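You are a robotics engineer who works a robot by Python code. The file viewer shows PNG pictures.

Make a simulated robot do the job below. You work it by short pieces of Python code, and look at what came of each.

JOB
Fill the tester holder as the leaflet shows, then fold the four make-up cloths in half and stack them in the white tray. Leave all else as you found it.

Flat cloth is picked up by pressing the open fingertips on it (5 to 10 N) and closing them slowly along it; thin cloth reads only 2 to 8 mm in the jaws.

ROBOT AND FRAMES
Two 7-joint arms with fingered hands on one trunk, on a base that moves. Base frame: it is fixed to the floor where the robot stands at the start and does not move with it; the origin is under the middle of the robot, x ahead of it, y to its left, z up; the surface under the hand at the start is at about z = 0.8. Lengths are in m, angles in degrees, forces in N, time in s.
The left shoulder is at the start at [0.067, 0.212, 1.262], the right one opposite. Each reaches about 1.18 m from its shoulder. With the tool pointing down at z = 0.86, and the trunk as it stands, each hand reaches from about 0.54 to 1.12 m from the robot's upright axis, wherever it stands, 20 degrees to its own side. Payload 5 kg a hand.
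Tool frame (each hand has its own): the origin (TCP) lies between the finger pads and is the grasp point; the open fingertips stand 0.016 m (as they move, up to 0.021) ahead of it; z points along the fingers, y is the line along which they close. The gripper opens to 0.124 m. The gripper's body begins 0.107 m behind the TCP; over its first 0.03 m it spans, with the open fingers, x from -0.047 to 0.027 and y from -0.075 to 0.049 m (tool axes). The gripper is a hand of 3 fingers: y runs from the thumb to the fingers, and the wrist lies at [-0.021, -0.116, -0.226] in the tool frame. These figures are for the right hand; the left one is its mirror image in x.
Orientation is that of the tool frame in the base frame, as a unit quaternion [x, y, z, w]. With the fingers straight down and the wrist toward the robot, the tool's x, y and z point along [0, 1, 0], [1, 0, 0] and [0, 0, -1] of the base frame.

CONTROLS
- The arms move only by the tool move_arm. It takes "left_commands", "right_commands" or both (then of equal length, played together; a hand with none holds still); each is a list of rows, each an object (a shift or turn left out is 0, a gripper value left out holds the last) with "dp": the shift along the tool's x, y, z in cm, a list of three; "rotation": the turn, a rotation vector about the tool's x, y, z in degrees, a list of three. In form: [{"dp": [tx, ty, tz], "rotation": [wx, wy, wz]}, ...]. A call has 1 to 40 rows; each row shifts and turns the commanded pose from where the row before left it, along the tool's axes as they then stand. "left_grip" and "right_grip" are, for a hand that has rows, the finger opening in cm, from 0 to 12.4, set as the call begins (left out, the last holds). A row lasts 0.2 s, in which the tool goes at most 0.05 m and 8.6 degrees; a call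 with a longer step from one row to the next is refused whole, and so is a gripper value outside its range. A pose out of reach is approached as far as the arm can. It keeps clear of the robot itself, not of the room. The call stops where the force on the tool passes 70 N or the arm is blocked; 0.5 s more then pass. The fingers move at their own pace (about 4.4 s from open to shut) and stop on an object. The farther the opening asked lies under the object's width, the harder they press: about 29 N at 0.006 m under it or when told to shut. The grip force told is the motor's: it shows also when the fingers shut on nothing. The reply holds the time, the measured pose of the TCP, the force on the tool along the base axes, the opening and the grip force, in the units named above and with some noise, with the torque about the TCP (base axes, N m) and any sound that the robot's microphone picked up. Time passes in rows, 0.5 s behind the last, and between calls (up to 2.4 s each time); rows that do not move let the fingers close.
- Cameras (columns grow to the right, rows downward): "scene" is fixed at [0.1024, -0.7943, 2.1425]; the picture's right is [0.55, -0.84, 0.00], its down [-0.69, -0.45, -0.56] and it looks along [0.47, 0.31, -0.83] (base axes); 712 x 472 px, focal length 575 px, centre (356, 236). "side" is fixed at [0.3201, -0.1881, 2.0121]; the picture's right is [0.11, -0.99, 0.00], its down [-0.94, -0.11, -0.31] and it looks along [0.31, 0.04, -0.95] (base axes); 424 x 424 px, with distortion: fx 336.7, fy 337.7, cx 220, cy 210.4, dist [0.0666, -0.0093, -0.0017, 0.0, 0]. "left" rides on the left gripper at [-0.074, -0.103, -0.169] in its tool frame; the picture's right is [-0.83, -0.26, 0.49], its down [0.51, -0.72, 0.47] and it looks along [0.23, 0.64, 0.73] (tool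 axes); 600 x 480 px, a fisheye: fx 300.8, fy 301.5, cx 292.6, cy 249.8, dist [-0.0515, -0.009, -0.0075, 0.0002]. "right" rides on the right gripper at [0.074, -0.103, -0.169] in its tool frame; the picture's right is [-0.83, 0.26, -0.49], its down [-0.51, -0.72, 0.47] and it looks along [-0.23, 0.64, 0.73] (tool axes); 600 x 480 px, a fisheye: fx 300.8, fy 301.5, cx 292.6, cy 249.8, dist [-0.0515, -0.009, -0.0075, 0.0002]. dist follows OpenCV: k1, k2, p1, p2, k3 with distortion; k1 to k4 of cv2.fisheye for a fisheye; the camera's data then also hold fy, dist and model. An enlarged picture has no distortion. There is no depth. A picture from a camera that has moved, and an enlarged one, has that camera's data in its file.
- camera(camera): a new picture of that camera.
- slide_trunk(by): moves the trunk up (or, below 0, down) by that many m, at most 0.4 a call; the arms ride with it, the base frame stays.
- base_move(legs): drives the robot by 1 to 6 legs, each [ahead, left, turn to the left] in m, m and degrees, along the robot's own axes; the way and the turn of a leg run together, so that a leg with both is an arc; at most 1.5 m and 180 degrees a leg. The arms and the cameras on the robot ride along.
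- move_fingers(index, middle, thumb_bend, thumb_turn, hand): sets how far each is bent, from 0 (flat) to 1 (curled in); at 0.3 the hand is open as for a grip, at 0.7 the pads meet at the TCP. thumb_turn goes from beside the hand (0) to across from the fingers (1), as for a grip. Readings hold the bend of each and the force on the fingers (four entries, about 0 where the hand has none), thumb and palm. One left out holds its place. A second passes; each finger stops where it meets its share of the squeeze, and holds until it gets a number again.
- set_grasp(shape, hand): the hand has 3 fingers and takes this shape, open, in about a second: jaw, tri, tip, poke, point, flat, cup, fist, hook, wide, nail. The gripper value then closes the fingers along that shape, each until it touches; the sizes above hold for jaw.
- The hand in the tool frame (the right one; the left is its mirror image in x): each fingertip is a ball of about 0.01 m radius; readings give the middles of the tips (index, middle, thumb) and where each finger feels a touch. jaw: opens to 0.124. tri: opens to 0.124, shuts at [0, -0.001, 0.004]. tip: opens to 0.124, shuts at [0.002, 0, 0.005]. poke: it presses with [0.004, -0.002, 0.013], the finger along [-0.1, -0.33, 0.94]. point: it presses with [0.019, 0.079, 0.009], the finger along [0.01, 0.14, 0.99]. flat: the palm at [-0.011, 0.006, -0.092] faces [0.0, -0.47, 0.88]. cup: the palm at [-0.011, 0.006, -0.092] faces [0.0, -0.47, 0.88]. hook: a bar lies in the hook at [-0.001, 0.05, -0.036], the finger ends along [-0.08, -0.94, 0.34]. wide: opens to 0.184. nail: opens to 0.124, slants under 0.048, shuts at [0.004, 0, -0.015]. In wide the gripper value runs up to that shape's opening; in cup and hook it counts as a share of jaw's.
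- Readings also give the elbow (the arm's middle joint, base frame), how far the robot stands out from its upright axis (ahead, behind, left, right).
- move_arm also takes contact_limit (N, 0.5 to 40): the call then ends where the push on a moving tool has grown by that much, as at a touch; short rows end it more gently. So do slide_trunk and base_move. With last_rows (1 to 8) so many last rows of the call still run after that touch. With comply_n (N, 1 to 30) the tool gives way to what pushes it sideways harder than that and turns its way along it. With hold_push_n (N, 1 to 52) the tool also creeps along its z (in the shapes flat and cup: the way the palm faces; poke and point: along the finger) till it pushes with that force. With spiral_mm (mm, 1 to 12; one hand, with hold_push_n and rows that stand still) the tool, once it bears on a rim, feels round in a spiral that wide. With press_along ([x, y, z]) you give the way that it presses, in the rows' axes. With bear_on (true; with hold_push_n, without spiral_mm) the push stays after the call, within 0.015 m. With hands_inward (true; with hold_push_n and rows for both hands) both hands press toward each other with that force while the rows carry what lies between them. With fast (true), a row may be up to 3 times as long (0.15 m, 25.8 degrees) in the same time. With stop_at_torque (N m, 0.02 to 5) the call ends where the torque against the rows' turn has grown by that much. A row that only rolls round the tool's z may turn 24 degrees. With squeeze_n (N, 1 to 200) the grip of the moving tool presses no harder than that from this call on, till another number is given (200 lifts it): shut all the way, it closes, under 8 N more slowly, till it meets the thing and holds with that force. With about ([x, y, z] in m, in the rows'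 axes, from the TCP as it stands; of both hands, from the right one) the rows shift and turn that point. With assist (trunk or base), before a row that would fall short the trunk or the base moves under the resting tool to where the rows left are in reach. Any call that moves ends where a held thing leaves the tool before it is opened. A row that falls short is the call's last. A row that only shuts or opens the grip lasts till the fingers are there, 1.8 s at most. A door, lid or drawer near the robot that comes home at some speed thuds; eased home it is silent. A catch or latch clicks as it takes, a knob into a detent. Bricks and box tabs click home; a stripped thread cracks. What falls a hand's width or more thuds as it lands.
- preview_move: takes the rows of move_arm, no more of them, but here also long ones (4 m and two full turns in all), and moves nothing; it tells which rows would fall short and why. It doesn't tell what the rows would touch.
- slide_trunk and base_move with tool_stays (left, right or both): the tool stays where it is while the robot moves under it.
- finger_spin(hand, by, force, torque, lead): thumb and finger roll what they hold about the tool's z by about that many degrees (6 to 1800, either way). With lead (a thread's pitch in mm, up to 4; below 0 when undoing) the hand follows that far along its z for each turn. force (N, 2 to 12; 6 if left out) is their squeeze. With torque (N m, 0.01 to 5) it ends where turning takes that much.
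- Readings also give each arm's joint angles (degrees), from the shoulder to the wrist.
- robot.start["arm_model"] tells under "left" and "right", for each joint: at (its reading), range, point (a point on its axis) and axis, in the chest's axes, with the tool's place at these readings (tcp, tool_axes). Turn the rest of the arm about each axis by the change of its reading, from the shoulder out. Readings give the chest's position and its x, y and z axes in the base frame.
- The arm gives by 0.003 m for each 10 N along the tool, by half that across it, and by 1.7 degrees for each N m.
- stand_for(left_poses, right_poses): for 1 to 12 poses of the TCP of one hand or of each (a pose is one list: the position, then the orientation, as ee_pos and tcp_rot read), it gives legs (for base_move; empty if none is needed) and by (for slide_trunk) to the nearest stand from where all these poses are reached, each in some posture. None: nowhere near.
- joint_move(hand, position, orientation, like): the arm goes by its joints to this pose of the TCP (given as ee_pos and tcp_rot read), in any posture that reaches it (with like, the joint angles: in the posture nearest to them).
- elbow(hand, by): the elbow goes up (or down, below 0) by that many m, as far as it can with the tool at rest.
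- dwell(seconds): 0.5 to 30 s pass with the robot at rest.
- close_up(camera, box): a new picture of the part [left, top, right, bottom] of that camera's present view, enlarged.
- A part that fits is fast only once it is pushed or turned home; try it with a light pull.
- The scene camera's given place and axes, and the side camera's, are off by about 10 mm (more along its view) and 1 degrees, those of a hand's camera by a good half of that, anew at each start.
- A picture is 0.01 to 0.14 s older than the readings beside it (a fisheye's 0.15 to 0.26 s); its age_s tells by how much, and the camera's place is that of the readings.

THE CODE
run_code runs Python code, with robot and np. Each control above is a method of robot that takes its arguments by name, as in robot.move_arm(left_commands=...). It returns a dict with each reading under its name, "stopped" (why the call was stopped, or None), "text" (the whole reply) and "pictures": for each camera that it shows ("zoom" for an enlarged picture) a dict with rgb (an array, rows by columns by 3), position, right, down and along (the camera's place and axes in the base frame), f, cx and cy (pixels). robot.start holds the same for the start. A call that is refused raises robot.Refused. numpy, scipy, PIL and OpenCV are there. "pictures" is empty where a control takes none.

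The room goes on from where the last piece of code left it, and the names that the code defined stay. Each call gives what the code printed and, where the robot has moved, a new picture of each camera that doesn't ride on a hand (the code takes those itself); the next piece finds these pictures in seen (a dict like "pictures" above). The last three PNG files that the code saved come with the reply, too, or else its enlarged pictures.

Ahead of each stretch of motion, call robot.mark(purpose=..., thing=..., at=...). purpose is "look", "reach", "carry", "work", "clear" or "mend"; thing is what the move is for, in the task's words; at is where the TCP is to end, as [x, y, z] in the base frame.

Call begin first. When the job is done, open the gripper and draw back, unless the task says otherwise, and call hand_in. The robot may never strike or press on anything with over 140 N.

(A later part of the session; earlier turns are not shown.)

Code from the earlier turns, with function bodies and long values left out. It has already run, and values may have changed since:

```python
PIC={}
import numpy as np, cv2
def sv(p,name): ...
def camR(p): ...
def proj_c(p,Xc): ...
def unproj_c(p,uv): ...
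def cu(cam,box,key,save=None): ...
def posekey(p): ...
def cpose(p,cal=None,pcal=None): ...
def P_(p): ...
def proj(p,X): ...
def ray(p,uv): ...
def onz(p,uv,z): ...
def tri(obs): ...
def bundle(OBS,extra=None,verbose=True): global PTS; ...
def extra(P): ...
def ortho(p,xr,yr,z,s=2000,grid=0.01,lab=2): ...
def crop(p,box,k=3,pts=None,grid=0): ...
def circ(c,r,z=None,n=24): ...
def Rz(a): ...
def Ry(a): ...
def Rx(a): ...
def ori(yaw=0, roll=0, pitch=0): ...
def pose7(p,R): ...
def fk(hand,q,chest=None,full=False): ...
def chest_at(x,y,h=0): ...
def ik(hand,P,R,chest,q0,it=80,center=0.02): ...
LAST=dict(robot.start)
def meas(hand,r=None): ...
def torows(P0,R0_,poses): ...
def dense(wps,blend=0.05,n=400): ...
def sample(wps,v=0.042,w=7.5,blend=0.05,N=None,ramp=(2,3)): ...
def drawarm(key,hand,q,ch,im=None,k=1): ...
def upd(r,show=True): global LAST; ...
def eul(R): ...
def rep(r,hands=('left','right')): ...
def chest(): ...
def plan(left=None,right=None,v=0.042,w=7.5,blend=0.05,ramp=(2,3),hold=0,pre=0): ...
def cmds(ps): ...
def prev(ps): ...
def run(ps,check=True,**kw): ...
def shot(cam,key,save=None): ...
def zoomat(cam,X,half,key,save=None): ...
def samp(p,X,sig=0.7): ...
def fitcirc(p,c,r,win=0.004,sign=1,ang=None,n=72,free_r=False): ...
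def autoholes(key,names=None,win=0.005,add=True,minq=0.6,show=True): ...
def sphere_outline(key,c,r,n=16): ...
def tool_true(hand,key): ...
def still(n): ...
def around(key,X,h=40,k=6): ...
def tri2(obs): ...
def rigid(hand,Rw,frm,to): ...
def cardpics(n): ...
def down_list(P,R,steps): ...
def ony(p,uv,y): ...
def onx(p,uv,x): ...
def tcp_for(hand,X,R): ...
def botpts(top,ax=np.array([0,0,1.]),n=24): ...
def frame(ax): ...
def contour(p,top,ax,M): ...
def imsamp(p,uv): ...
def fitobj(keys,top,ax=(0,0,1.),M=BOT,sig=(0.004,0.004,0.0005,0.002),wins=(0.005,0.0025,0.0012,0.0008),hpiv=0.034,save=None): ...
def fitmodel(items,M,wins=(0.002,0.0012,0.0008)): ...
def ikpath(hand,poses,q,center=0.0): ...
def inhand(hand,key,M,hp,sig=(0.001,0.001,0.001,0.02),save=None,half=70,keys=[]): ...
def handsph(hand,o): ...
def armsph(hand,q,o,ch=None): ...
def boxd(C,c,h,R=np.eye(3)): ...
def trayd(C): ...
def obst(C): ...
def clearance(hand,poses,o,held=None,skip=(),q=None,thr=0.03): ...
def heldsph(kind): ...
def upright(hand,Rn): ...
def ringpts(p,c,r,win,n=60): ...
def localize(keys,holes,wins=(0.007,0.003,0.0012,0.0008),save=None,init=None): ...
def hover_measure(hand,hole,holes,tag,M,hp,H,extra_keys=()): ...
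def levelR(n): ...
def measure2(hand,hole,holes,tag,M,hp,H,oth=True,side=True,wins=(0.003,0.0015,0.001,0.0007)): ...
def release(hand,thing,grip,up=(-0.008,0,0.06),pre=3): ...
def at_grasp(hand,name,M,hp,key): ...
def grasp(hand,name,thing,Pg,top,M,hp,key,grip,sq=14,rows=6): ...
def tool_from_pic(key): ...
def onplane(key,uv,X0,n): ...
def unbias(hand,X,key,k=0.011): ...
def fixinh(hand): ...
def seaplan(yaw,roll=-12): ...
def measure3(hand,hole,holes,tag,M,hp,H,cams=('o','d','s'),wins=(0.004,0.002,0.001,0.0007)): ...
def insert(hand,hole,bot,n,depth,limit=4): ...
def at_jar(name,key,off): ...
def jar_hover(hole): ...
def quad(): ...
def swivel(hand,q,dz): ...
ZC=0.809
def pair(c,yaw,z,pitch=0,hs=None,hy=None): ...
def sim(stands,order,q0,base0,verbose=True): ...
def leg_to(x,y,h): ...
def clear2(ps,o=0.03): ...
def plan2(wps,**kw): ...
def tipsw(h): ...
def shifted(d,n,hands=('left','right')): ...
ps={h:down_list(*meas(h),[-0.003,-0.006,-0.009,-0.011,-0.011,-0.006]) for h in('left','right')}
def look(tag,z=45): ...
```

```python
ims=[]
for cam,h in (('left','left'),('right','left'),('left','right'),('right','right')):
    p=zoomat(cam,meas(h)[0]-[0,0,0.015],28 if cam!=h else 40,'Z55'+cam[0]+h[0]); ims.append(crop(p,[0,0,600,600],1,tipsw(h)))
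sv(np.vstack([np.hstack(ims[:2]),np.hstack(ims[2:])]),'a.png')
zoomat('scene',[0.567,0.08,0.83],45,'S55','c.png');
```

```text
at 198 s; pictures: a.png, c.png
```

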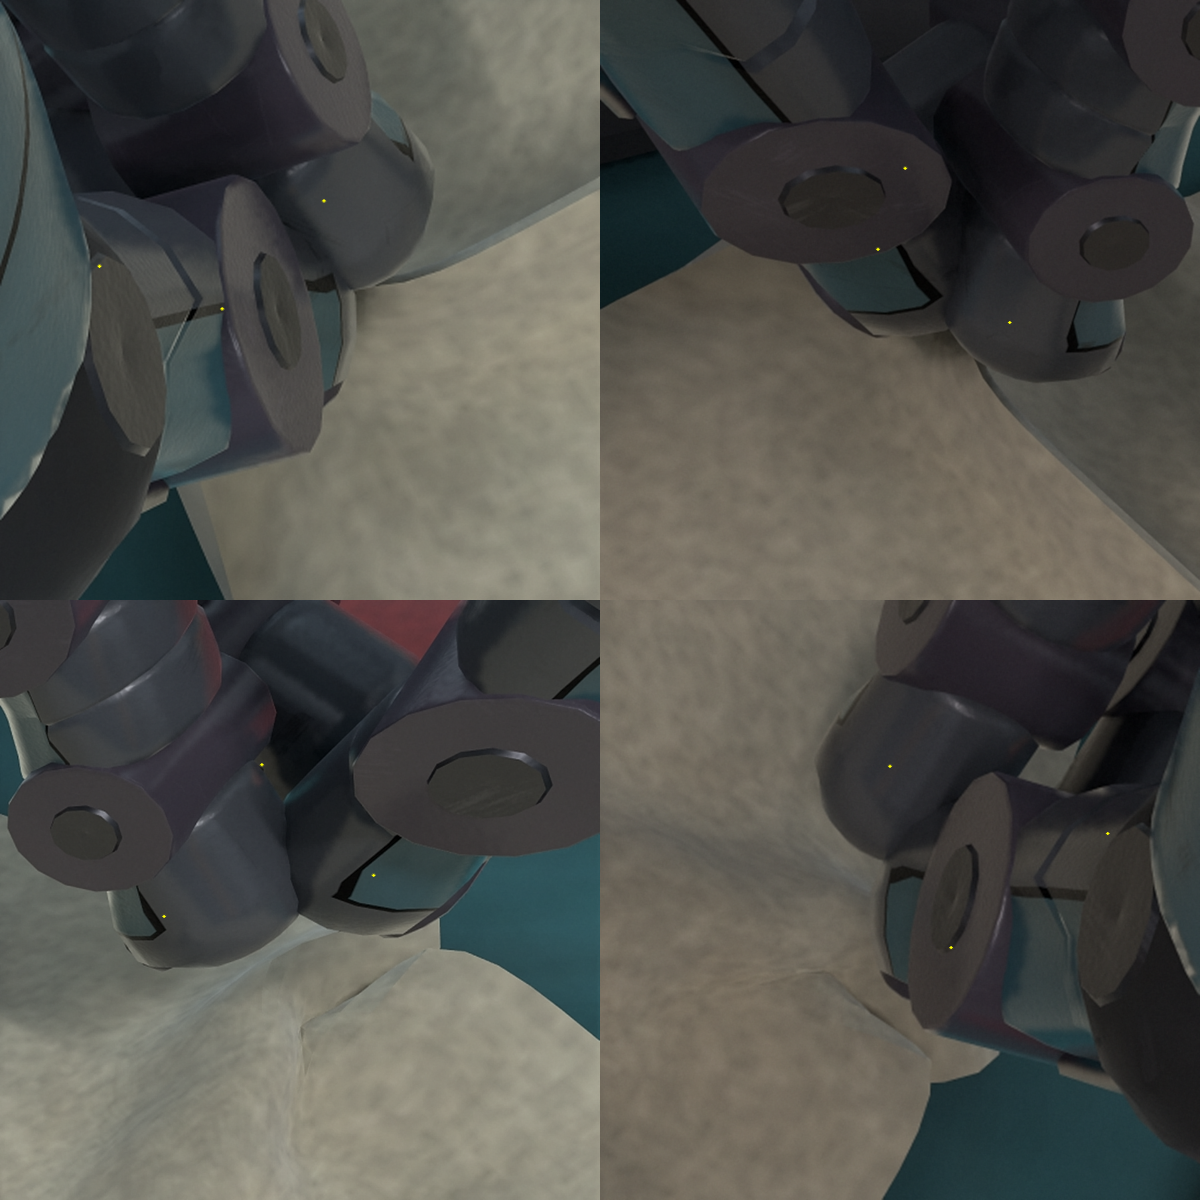

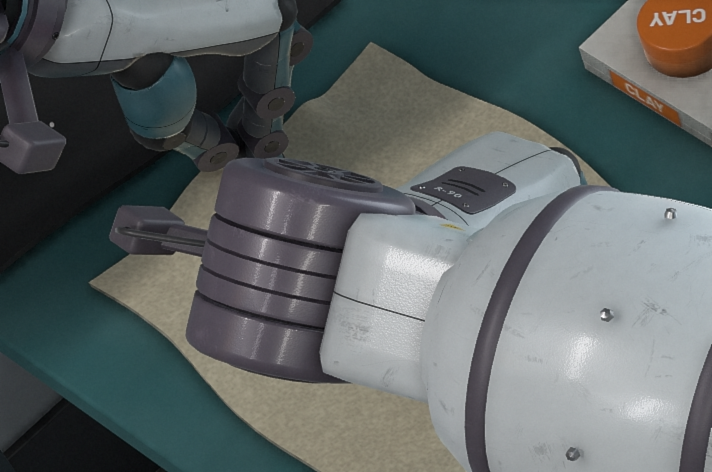

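```python
tri2([('Z55lr',(303,432)),('Z55rr',(220,372))]); tri2([('Z55lr',(428,349)),('Z55rr',(330,462))])
print(tipsw('right'),tipsw('left'))
# ridge profile between the hands
ims=[ortho(k,(0.50,0.63),(-0.09,0.20),z,3500,0.01,2) for z in (0.815,0.83) for k in ('L55','R55')]
sv(np.vstack(ims),'a.png')
```

```text
[ 0.5562 -0.0368  0.825 ] [[-4.0, -4.8], [-5.1, 5.9]]
[ 0.5529 -0.0509  0.8289] [[-3.2, -3.7], [-3.8, 4.5]]
[[ 0.5691 -0.0277  0.8465]
 [ 0.579  -0.0533  0.8458]
 [ 0.5543 -0.0408  0.8486]] [[0.5693 0.1479 0.8433]
 [0.5792 0.1719 0.8438]
 [0.5645 0.161  0.8468]]
at 198 s; pictures: a.png
```

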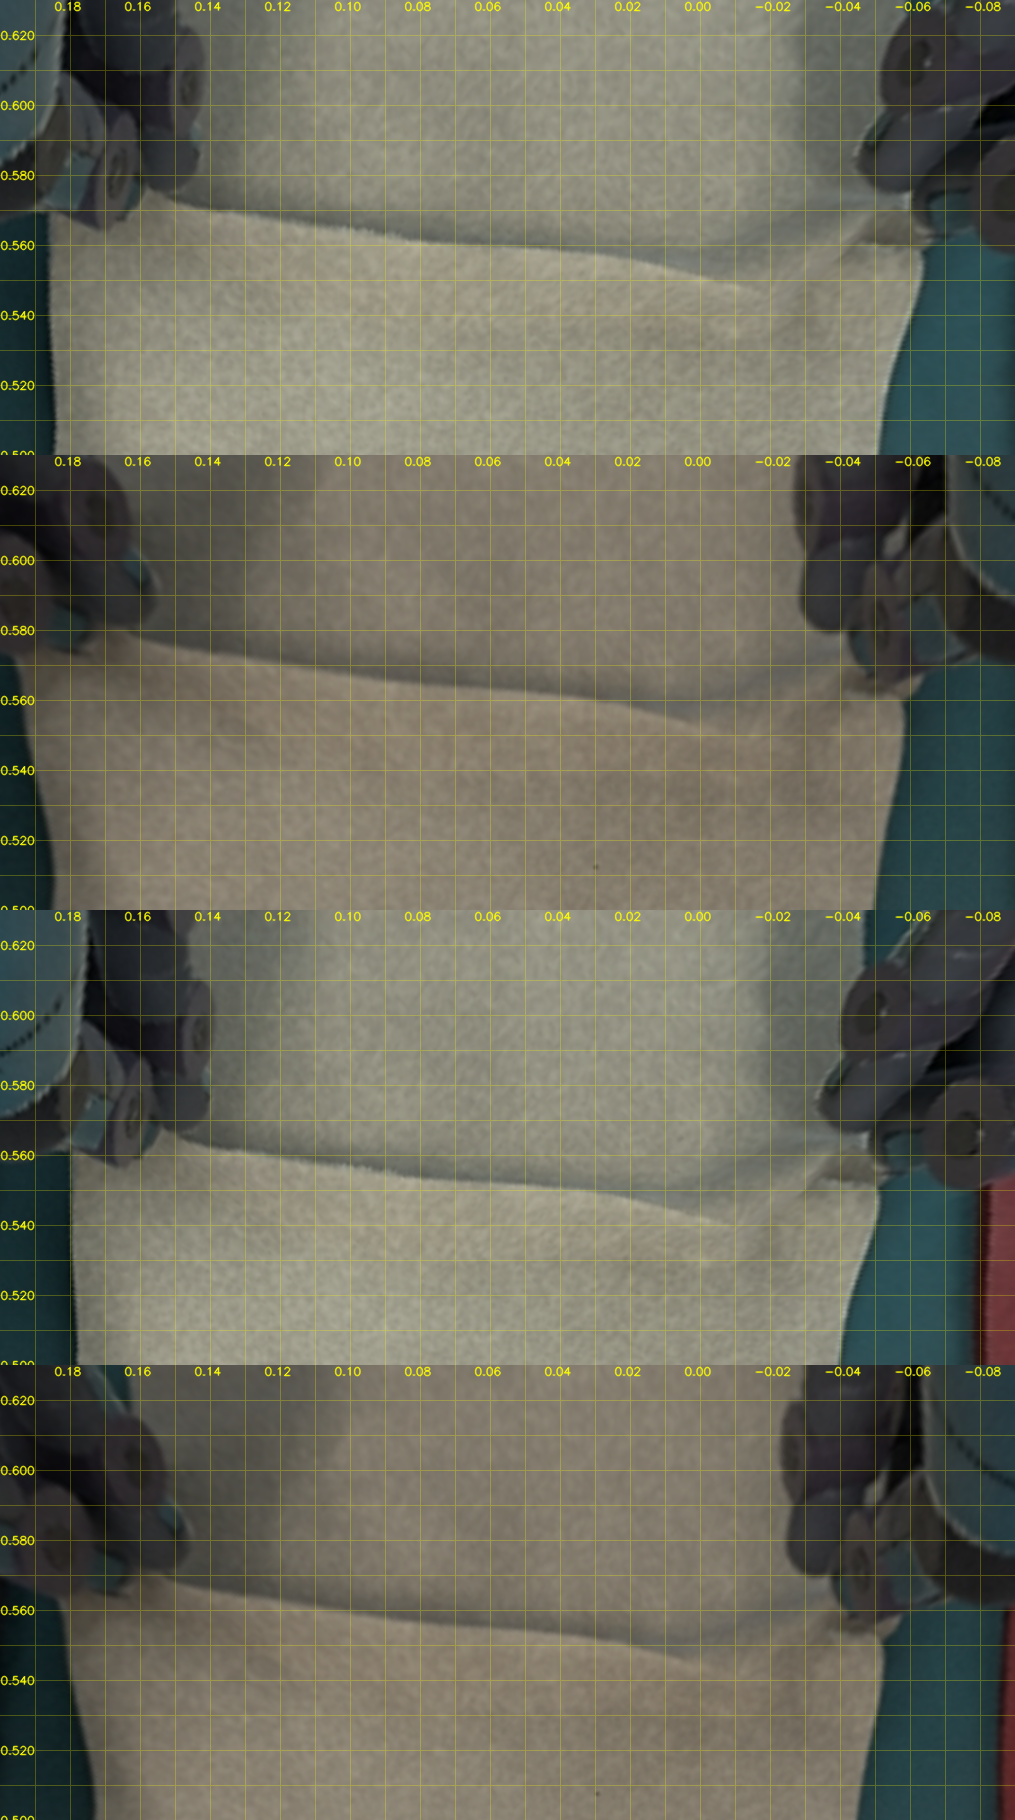

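```python
import inspect
look('m0',0.82)
print(LAST.keys())
```

```text
dict_keys(['stopped', 'text', 'time_s', 'left_ee_pos', 'left_tcp_rot', 'left_wrist_force', 'left_torque', 'left_opening', 'left_finger_force', 'left_shape', 'left_bend', 'left_finger forces', 'left_fingertips', 'left_joint angles', 'left_elbow', 'right_ee_pos', 'right_tcp_rot', 'right_wrist_force', 'right_torque', 'right_opening', 'right_finger_force', 'right_shape', 'right_bend', 'right_finger forces', 'right_fingertips', 'right_joint angles', 'right_elbow', 'trunk travel left (down, up)', 'robot x, y, heading', 'stands out', 'chest position', 'chest axes', 'pictures', 'arm_model', "left joints allow a turn about the tool's z of", 'left_mean force', 'left_touch', 'right_mean force', 'stopped in row 7 (left hand)', 'stopped in row 15 (left hand)', "right joints allow a turn about the tool's z of", 'right_touch', 'stopped in row 12 (right hand)', 'stopped in row 14 (right hand)', 'stopped in row 13 (right hand)', 'stopped in row 5 (right hand)'])
at 198 s; pictures: b.png, a.png
```

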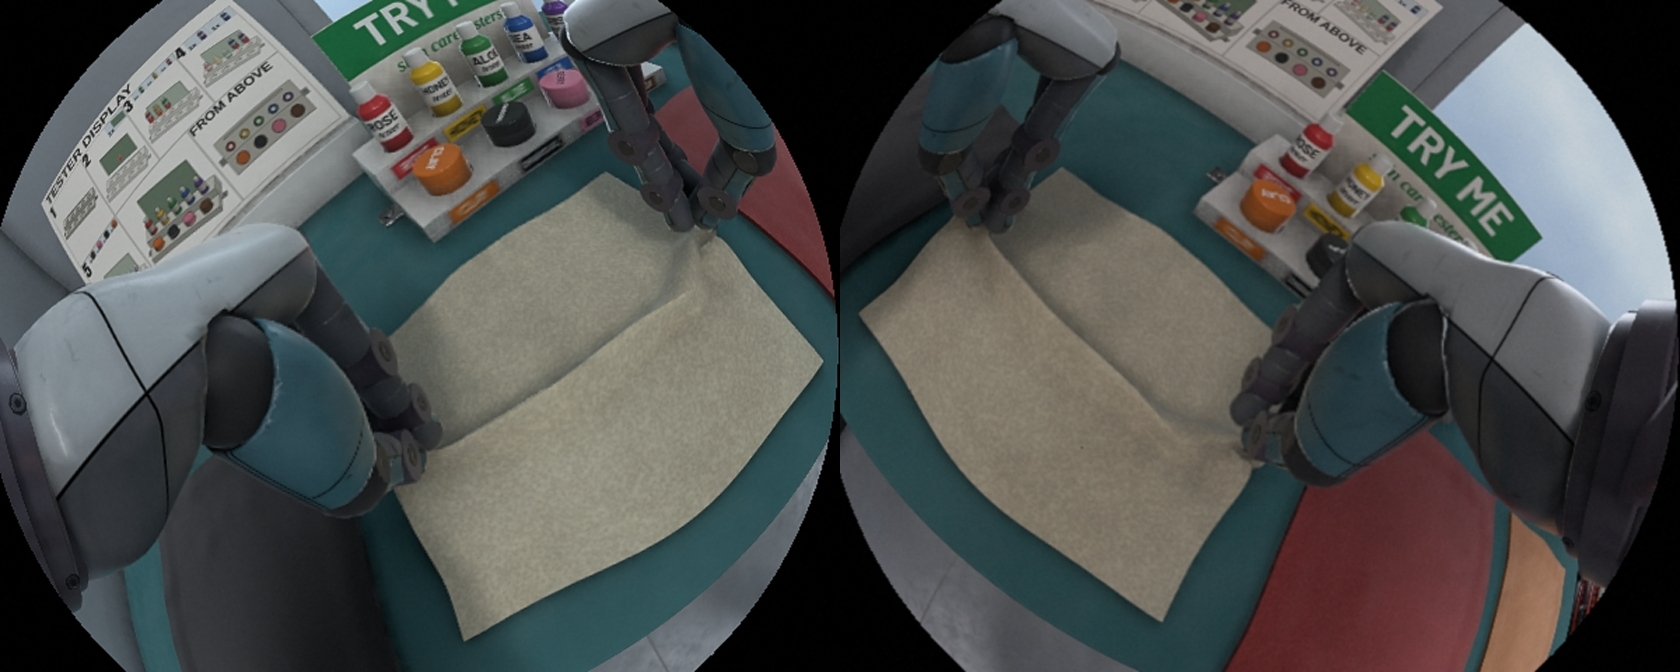

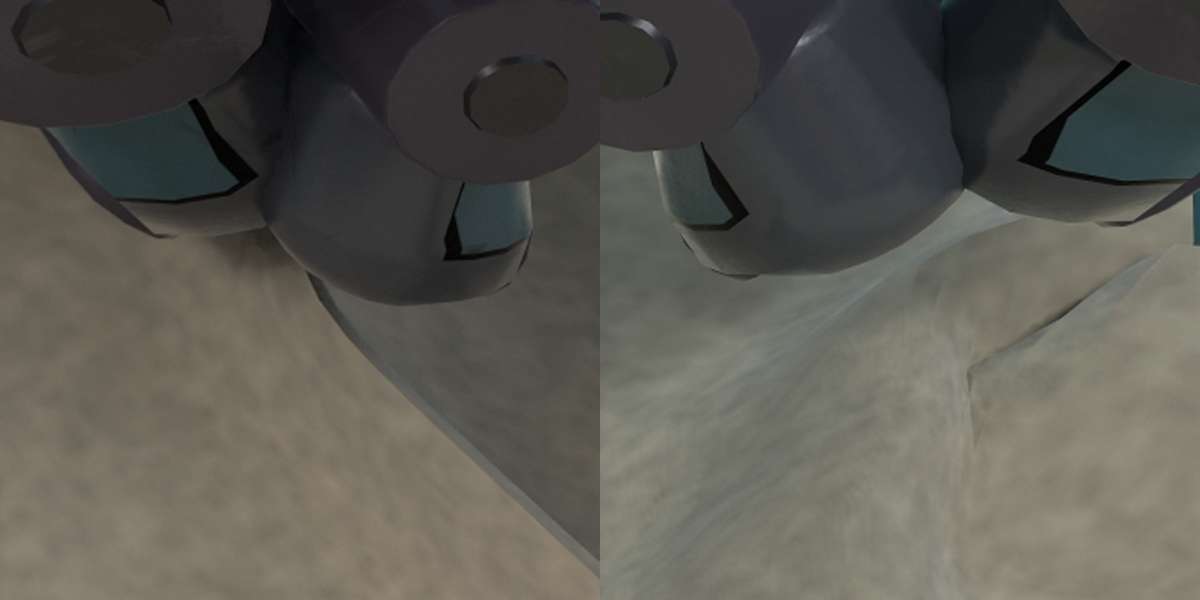

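```python
print(LAST['text'])
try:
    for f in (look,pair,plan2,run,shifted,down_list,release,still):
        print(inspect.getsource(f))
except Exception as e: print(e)
shot('side','m0s','c.png')
zoomat('scene',np.array([0.56,0.06,0.82]),60,'m0c','d.png')
zoomat('left',np.array([0.56,-0.04,0.82]),70,'m0l','e.png')
```

```text
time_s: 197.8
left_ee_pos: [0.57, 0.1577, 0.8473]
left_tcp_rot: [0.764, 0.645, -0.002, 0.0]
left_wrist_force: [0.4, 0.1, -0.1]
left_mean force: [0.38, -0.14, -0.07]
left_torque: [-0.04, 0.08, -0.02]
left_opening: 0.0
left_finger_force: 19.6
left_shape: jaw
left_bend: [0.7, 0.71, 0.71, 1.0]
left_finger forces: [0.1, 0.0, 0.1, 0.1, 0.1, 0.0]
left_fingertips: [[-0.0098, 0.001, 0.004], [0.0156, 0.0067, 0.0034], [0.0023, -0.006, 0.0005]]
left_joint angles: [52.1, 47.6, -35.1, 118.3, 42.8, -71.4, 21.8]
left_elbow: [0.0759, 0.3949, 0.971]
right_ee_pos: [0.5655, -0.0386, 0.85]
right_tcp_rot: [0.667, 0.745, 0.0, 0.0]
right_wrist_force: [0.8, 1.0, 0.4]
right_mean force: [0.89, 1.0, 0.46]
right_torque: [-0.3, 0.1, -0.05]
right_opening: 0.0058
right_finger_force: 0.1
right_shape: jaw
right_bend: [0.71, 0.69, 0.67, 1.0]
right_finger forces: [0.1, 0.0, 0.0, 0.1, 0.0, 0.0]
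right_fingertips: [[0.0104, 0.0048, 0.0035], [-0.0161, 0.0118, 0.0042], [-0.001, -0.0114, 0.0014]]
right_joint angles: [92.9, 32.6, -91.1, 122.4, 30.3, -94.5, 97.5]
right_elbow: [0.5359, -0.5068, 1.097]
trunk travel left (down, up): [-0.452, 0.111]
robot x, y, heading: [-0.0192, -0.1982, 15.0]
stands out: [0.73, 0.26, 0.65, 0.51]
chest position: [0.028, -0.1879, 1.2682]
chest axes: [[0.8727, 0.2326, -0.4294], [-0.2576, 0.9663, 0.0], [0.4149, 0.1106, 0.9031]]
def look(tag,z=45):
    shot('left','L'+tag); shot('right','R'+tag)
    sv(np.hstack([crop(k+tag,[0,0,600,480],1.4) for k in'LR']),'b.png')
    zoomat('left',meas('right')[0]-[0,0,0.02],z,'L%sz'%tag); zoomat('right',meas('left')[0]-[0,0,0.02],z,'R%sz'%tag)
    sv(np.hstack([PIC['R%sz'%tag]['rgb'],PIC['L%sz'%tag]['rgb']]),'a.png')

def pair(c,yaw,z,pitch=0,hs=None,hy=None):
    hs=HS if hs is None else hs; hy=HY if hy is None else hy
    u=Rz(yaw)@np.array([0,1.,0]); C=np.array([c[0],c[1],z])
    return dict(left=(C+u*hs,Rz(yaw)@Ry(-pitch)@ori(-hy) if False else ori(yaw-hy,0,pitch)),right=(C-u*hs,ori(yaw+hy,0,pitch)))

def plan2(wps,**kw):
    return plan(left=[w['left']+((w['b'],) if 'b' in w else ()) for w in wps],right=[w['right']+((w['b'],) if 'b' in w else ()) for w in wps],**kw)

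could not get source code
at 198 s; pictures: c.png, d.png, e.png
```

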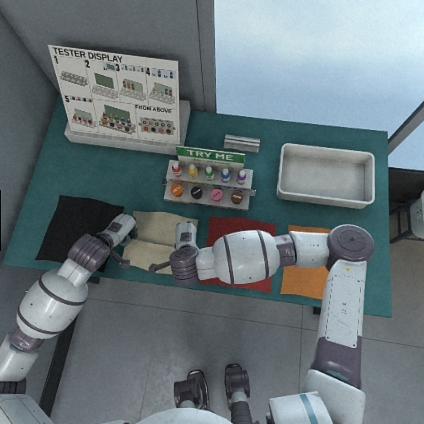

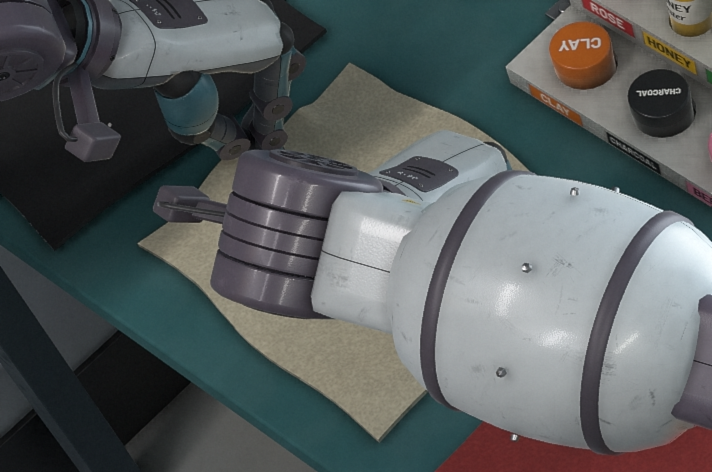

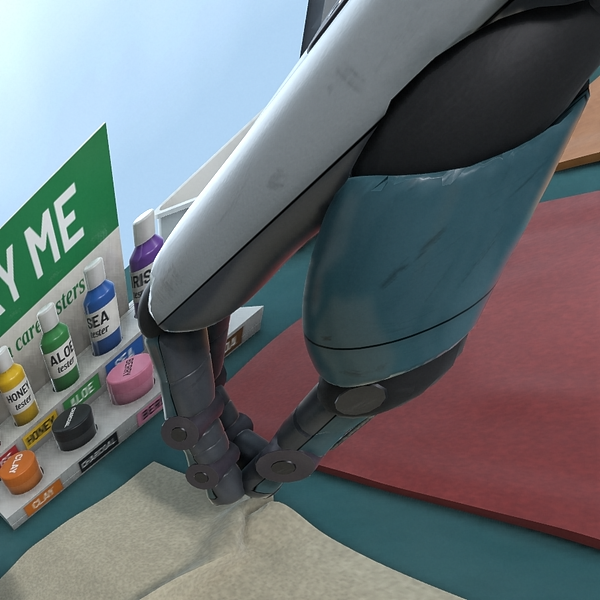

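```python
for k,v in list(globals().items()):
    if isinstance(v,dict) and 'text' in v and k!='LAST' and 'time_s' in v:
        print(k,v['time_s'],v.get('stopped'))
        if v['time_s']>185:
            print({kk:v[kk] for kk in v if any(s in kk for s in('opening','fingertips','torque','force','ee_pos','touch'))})
a=ortho('Lm0',(0.43,0.71),(-0.09,0.21),0.809,s=2400)
b=ortho('Rm0',(0.43,0.71),(-0.09,0.21),0.809,s=2400)
sv(np.hstack([a,b]),'a.png')
zoomat('left',meas('left')[0]-[0,0,0.012],45,'m0ll','b.png')
zoomat('right',meas('left')[0]-[0,0,0.012],25,'m0rl','c.png')
```

```text
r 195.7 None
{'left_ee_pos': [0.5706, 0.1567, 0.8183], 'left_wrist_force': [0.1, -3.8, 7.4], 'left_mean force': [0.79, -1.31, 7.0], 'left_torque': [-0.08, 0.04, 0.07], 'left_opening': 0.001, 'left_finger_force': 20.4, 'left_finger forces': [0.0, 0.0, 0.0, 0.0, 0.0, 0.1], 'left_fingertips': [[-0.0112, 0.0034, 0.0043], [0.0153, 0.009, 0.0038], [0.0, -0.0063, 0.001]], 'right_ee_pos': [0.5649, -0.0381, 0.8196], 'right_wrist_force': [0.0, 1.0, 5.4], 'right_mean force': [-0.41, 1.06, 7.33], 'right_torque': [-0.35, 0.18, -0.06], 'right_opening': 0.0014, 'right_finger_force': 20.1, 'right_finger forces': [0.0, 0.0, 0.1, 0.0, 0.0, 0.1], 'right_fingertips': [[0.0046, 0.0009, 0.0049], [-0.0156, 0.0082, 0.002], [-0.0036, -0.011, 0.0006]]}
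at 198 s; pictures: a.png, b.png, c.png
```

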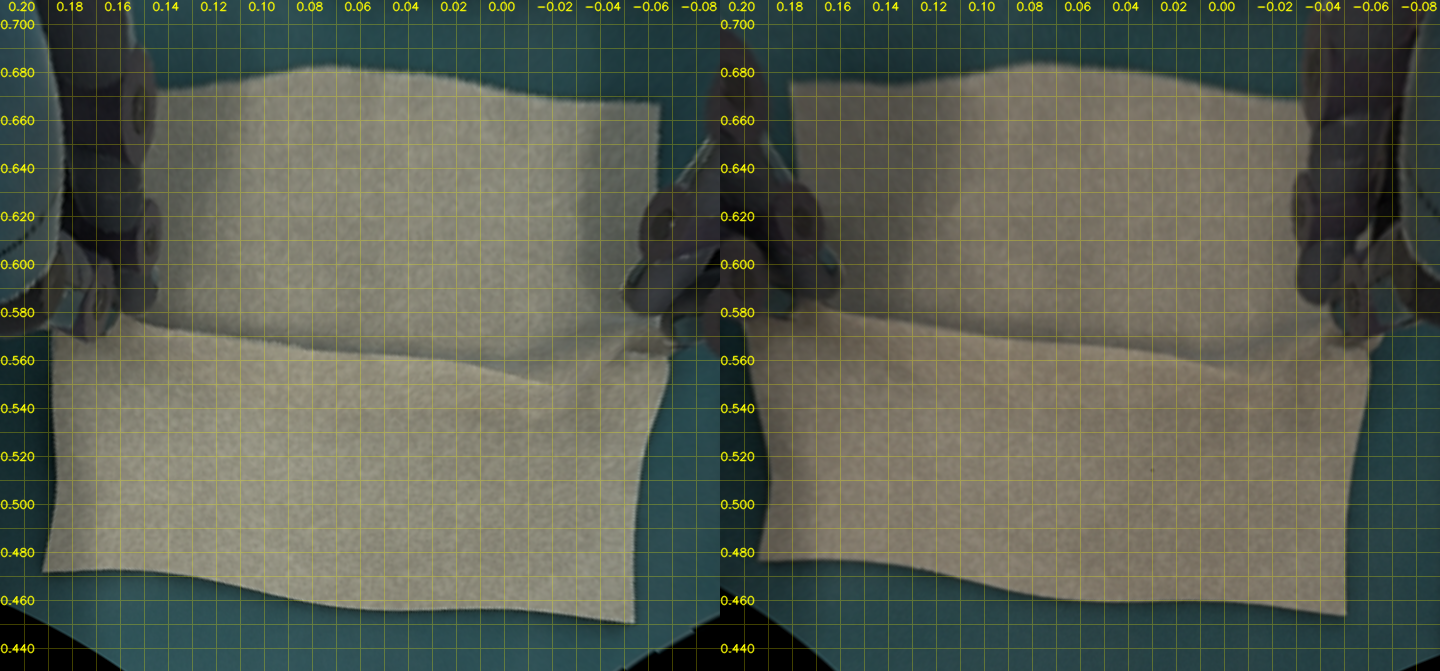

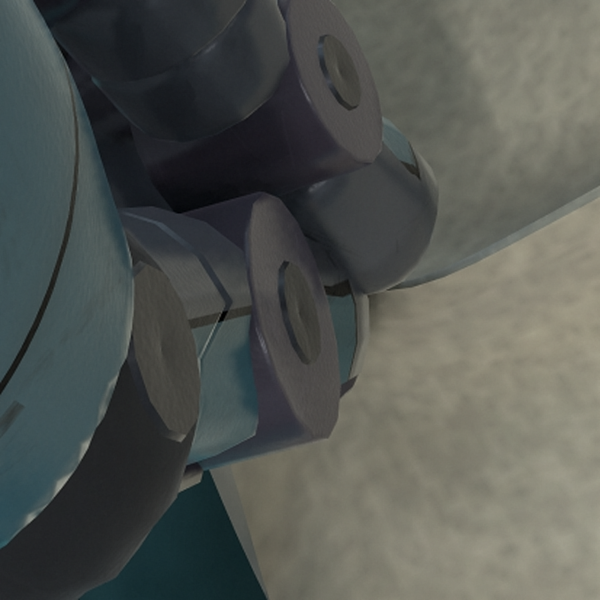

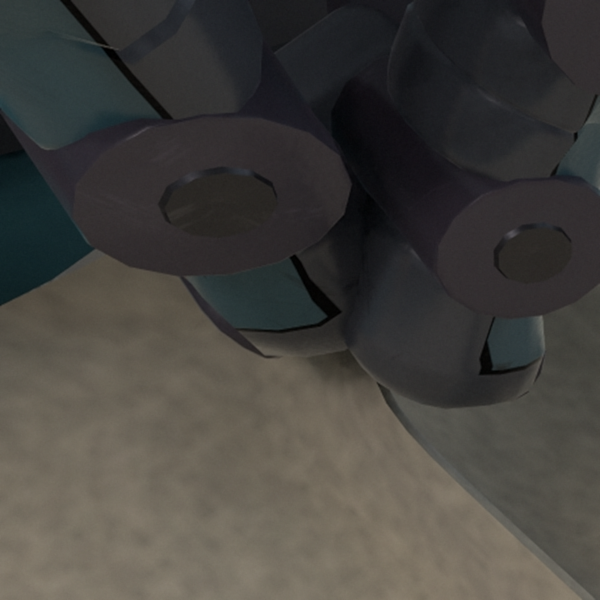

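```python
sv(np.vstack([np.hstack([crop(k+t,[0,0,600,480],1.3) for k in'LR']) for t in('53','54')]),'a.png')
sv(np.vstack([np.hstack([PIC['R%sz'%t]['rgb'],PIC['L%sz'%t]['rgb']]) for t in('53','54')]),'b.png')
a=ortho('L54',(0.43,0.71),(-0.09,0.21),0.809,s=2400)
b=ortho('R54',(0.43,0.71),(-0.09,0.21),0.809,s=2400)
sv(np.hstack([a,b]),'c.png')
```

```text
at 198 s; pictures: a.png, b.png, c.png
```

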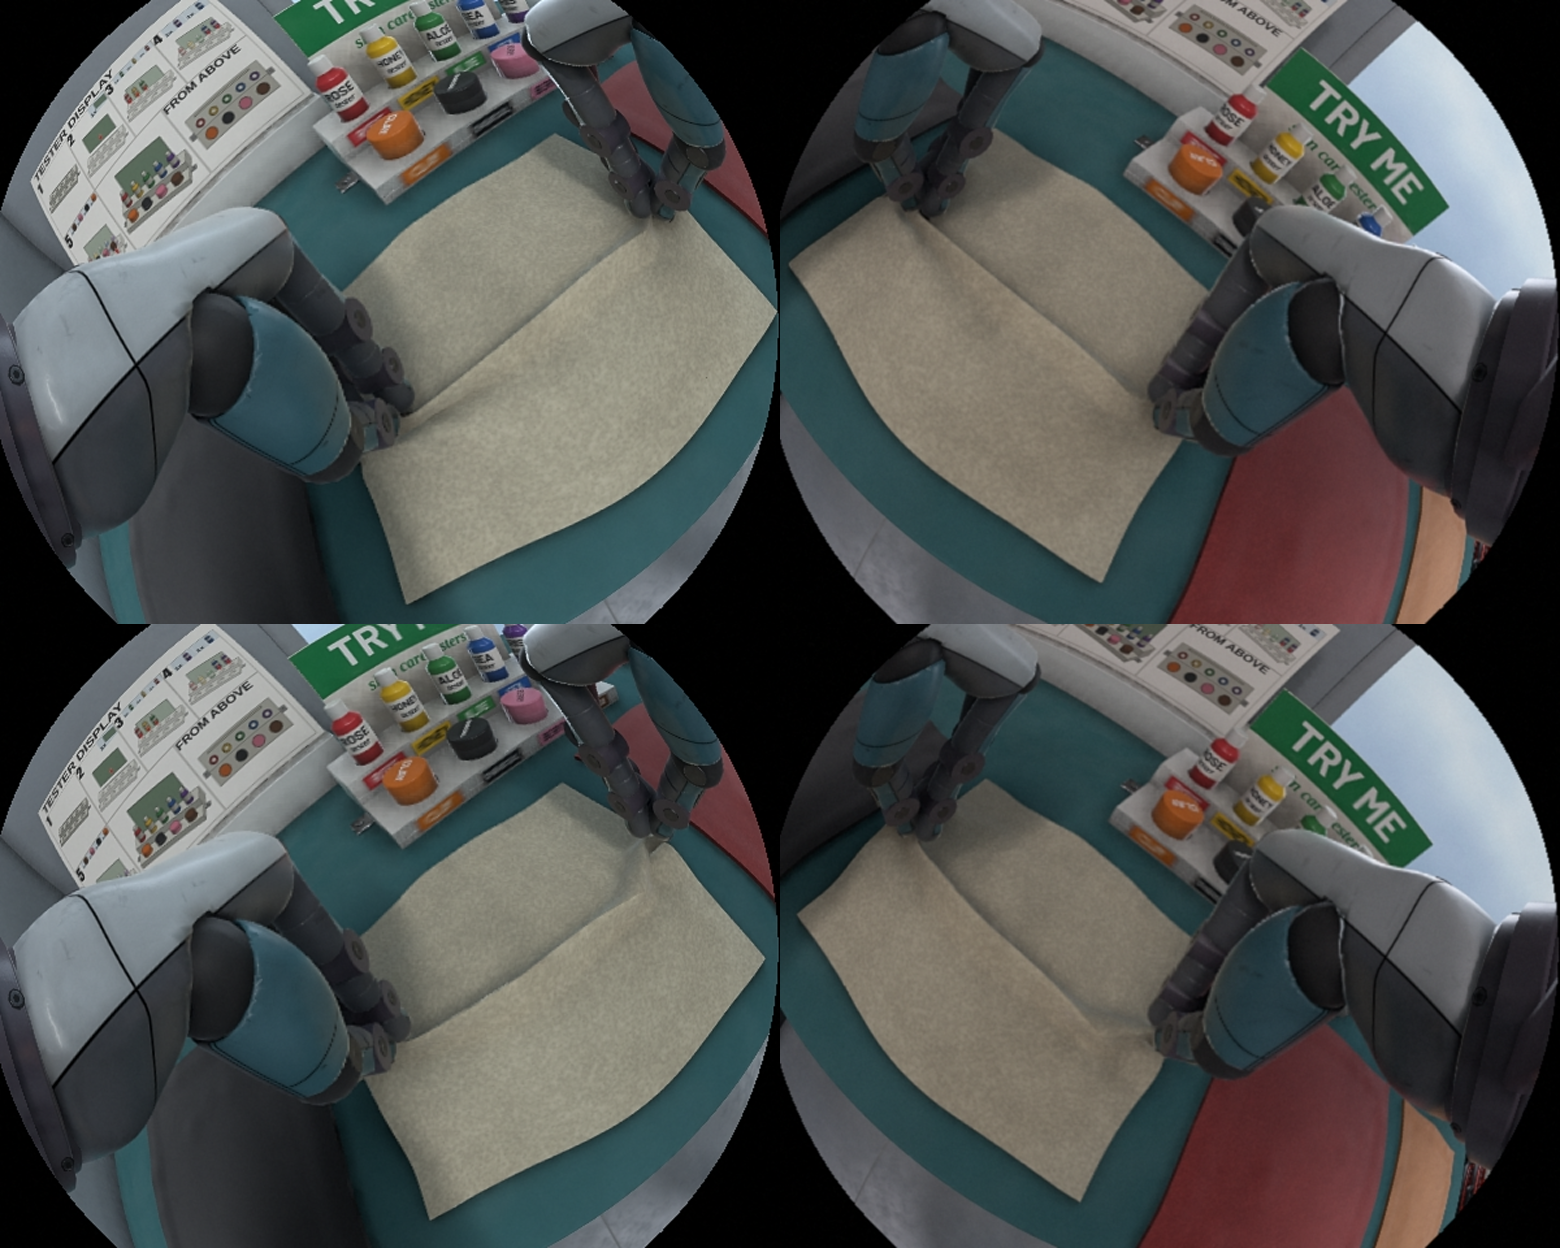

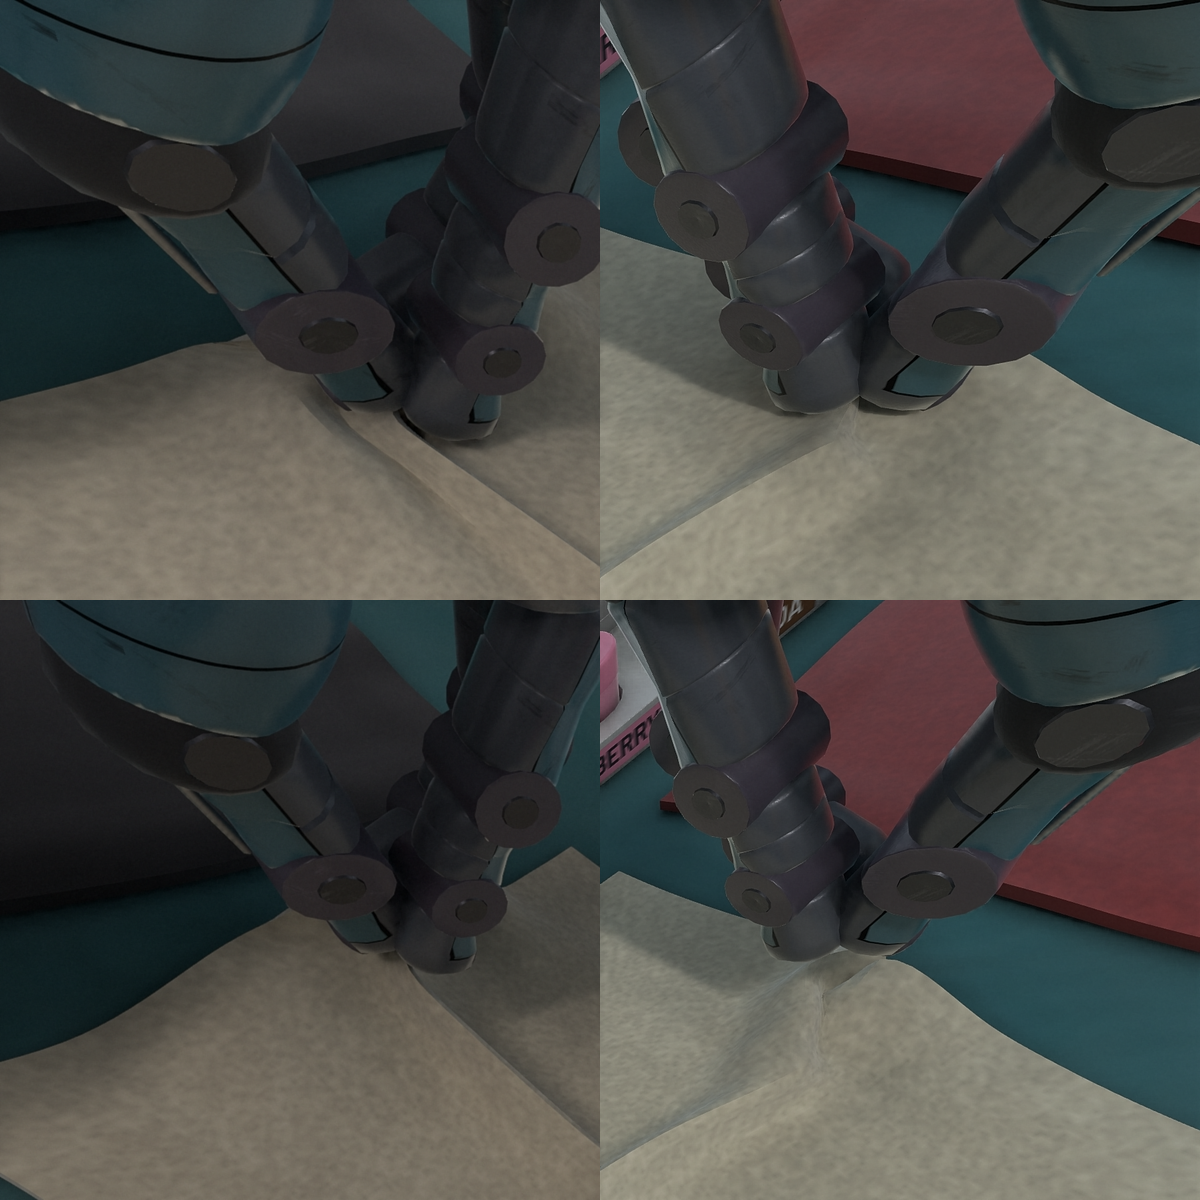

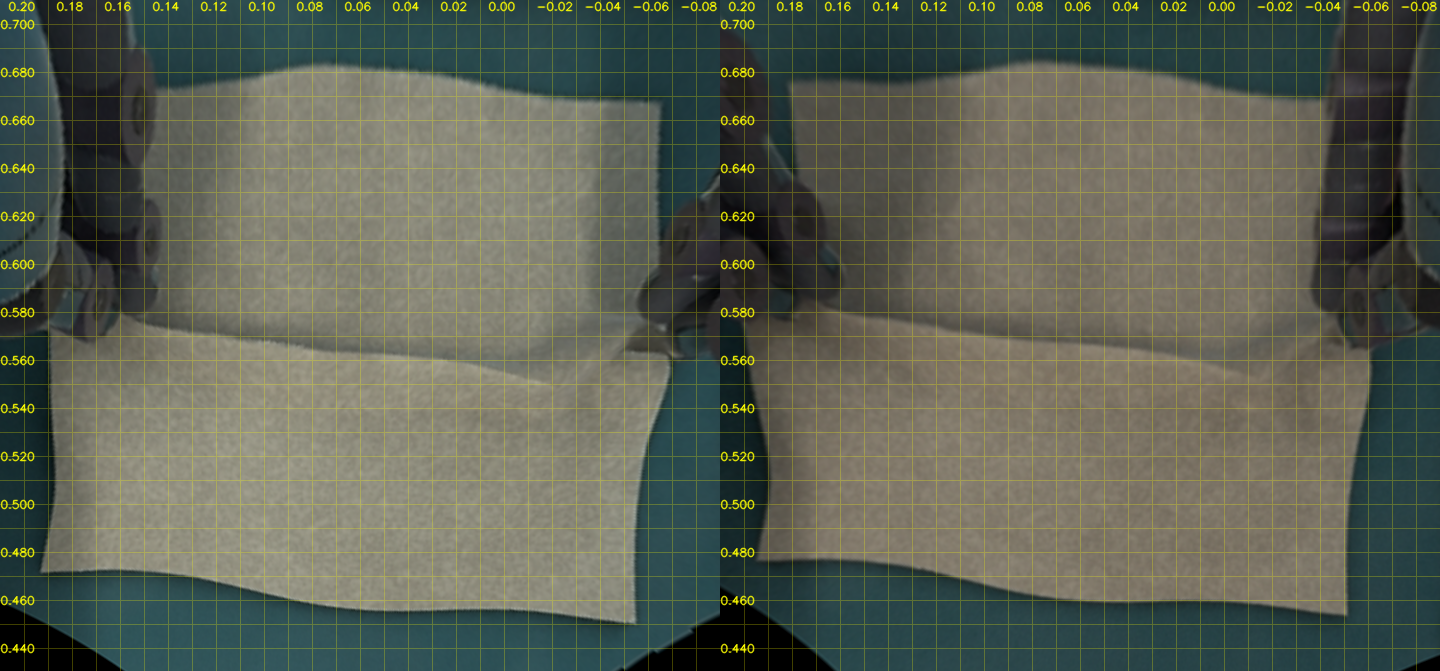

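```python
for t in ('50','51','52','53','54'):
    if 'L'+t in PIC: print(t,np.round(PIC['L'+t]['position'],4),np.round(PIC['R'+t]['position'],4))
PL,RL=meas('left'); PR,RR=meas('right')
tl=np.array([0.574,0.157,0.829]); tr=np.array([0.561,-0.038,0.829])
robot.mark(purpose='mend',thing='beige make-up cloth',at=[0.574,0.157,0.825])
ps=plan(left=[(tl,RL)],right=[(tr,RR)],v=0.005,pre=3,hold=2)
r=run(ps,left_grip=5.0,right_grip=5.0)
print(LAST['left_fingertips'],LAST['right_fingertips'])
look('m1')
```

```text
51 [0.4548 0.103  1.005 ] [0.4532 0.0227 1.0046]
52 [0.4555 0.1029 0.9875] [0.4543 0.0223 0.9872]
53 [0.4554 0.1014 0.9878] [0.4538 0.0222 0.9885]
54 [0.4556 0.1029 1.016 ] [0.4547 0.0219 1.0185]
preview 12 rows: every row is in reach
t 201.4 stopped None base [-0.0192, -0.1982, 15.0] chest [0.0282, -0.1878, 1.2682]
  left [0.5743 0.1571 0.8289] [-9.7 -0.2  0.1] F [0.6, 0.0, 0.0] T [0.0, 0.09, 0.0] open 0.0462 gf 0.0 elb [0.075, 0.3903, 0.964] q [ 51  47 -36 117  42 -70  21]
  right [ 0.5612 -0.038   0.8287] [ 6.3 -0.2  0. ] F [0.9, 0.9, 0.5] T [-0.29, 0.13, -0.04] open 0.0495 gf 0.1 elb [0.5311, -0.5061, 1.0841] q [ 91  32 -92 122  28 -94  98]
  > left_mean force: [0.43, 0.08, 0.01]
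  > right_mean force: [1.04, 0.93, 0.47]
  > left joints allow a turn about the tool's z of: [200.0, -70.0]
  > right joints allow a turn about the tool's z of: [70.0, -260.0]
[[-0.0081, 0.0343, 0.005], [0.0166, 0.0342, 0.0056], [-0.0001, -0.0365, 0.0039]] [[0.0087, 0.0356, 0.0049], [-0.0166, 0.0348, 0.0043], [-0.0006, -0.036, 0.0025]]
at 201 s; pictures: scene, side, b.png, a.png
```

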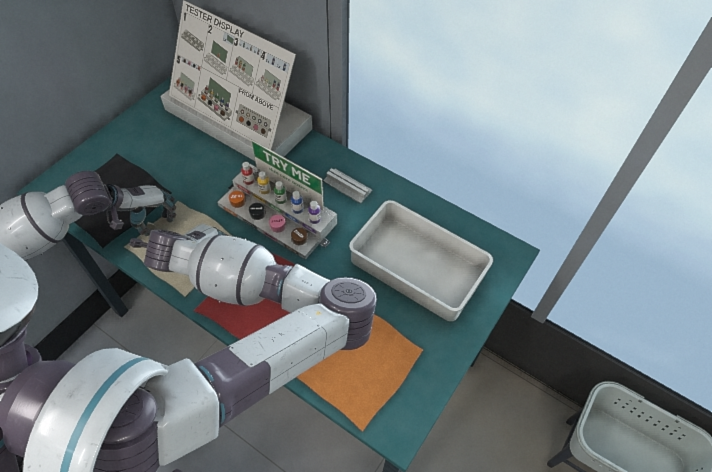

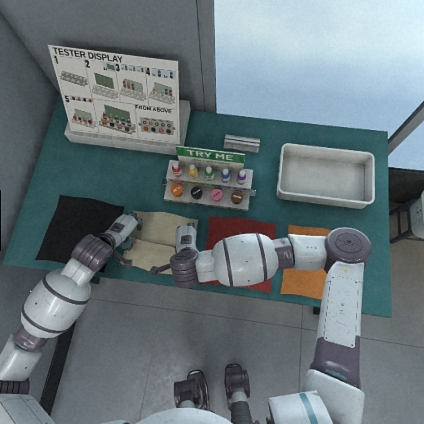

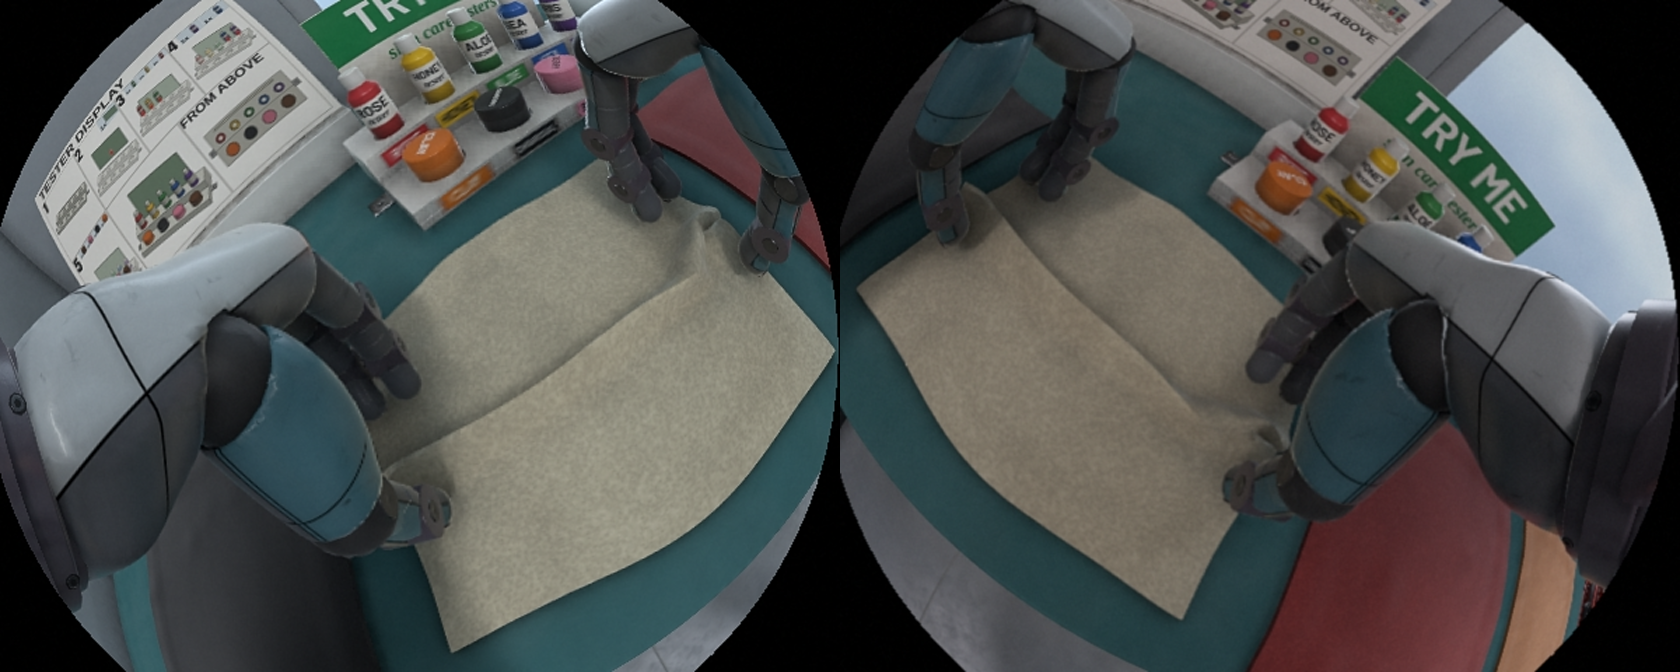

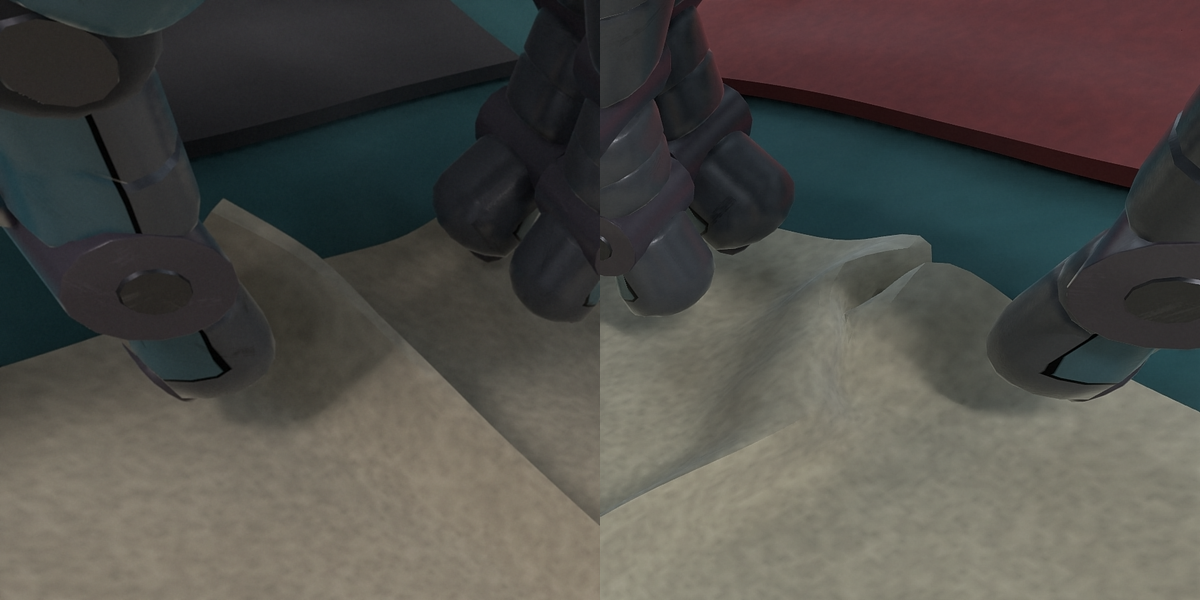

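```python
zoomat('left',np.array([0.562,-0.045,0.82]),26,'m1a')
zoomat('right',np.array([0.562,-0.04,0.82]),60,'m1b')
zoomat('right',np.array([0.574,0.165,0.82]),30,'m1c')
zoomat('left',np.array([0.574,0.16,0.82]),60,'m1d')
sv(np.vstack([np.hstack([PIC['m1a']['rgb'],PIC['m1b']['rgb']]),np.hstack([PIC['m1c']['rgb'],PIC['m1d']['rgb']])]),'a.png')
```

```text
at 201 s; pictures: a.png
```

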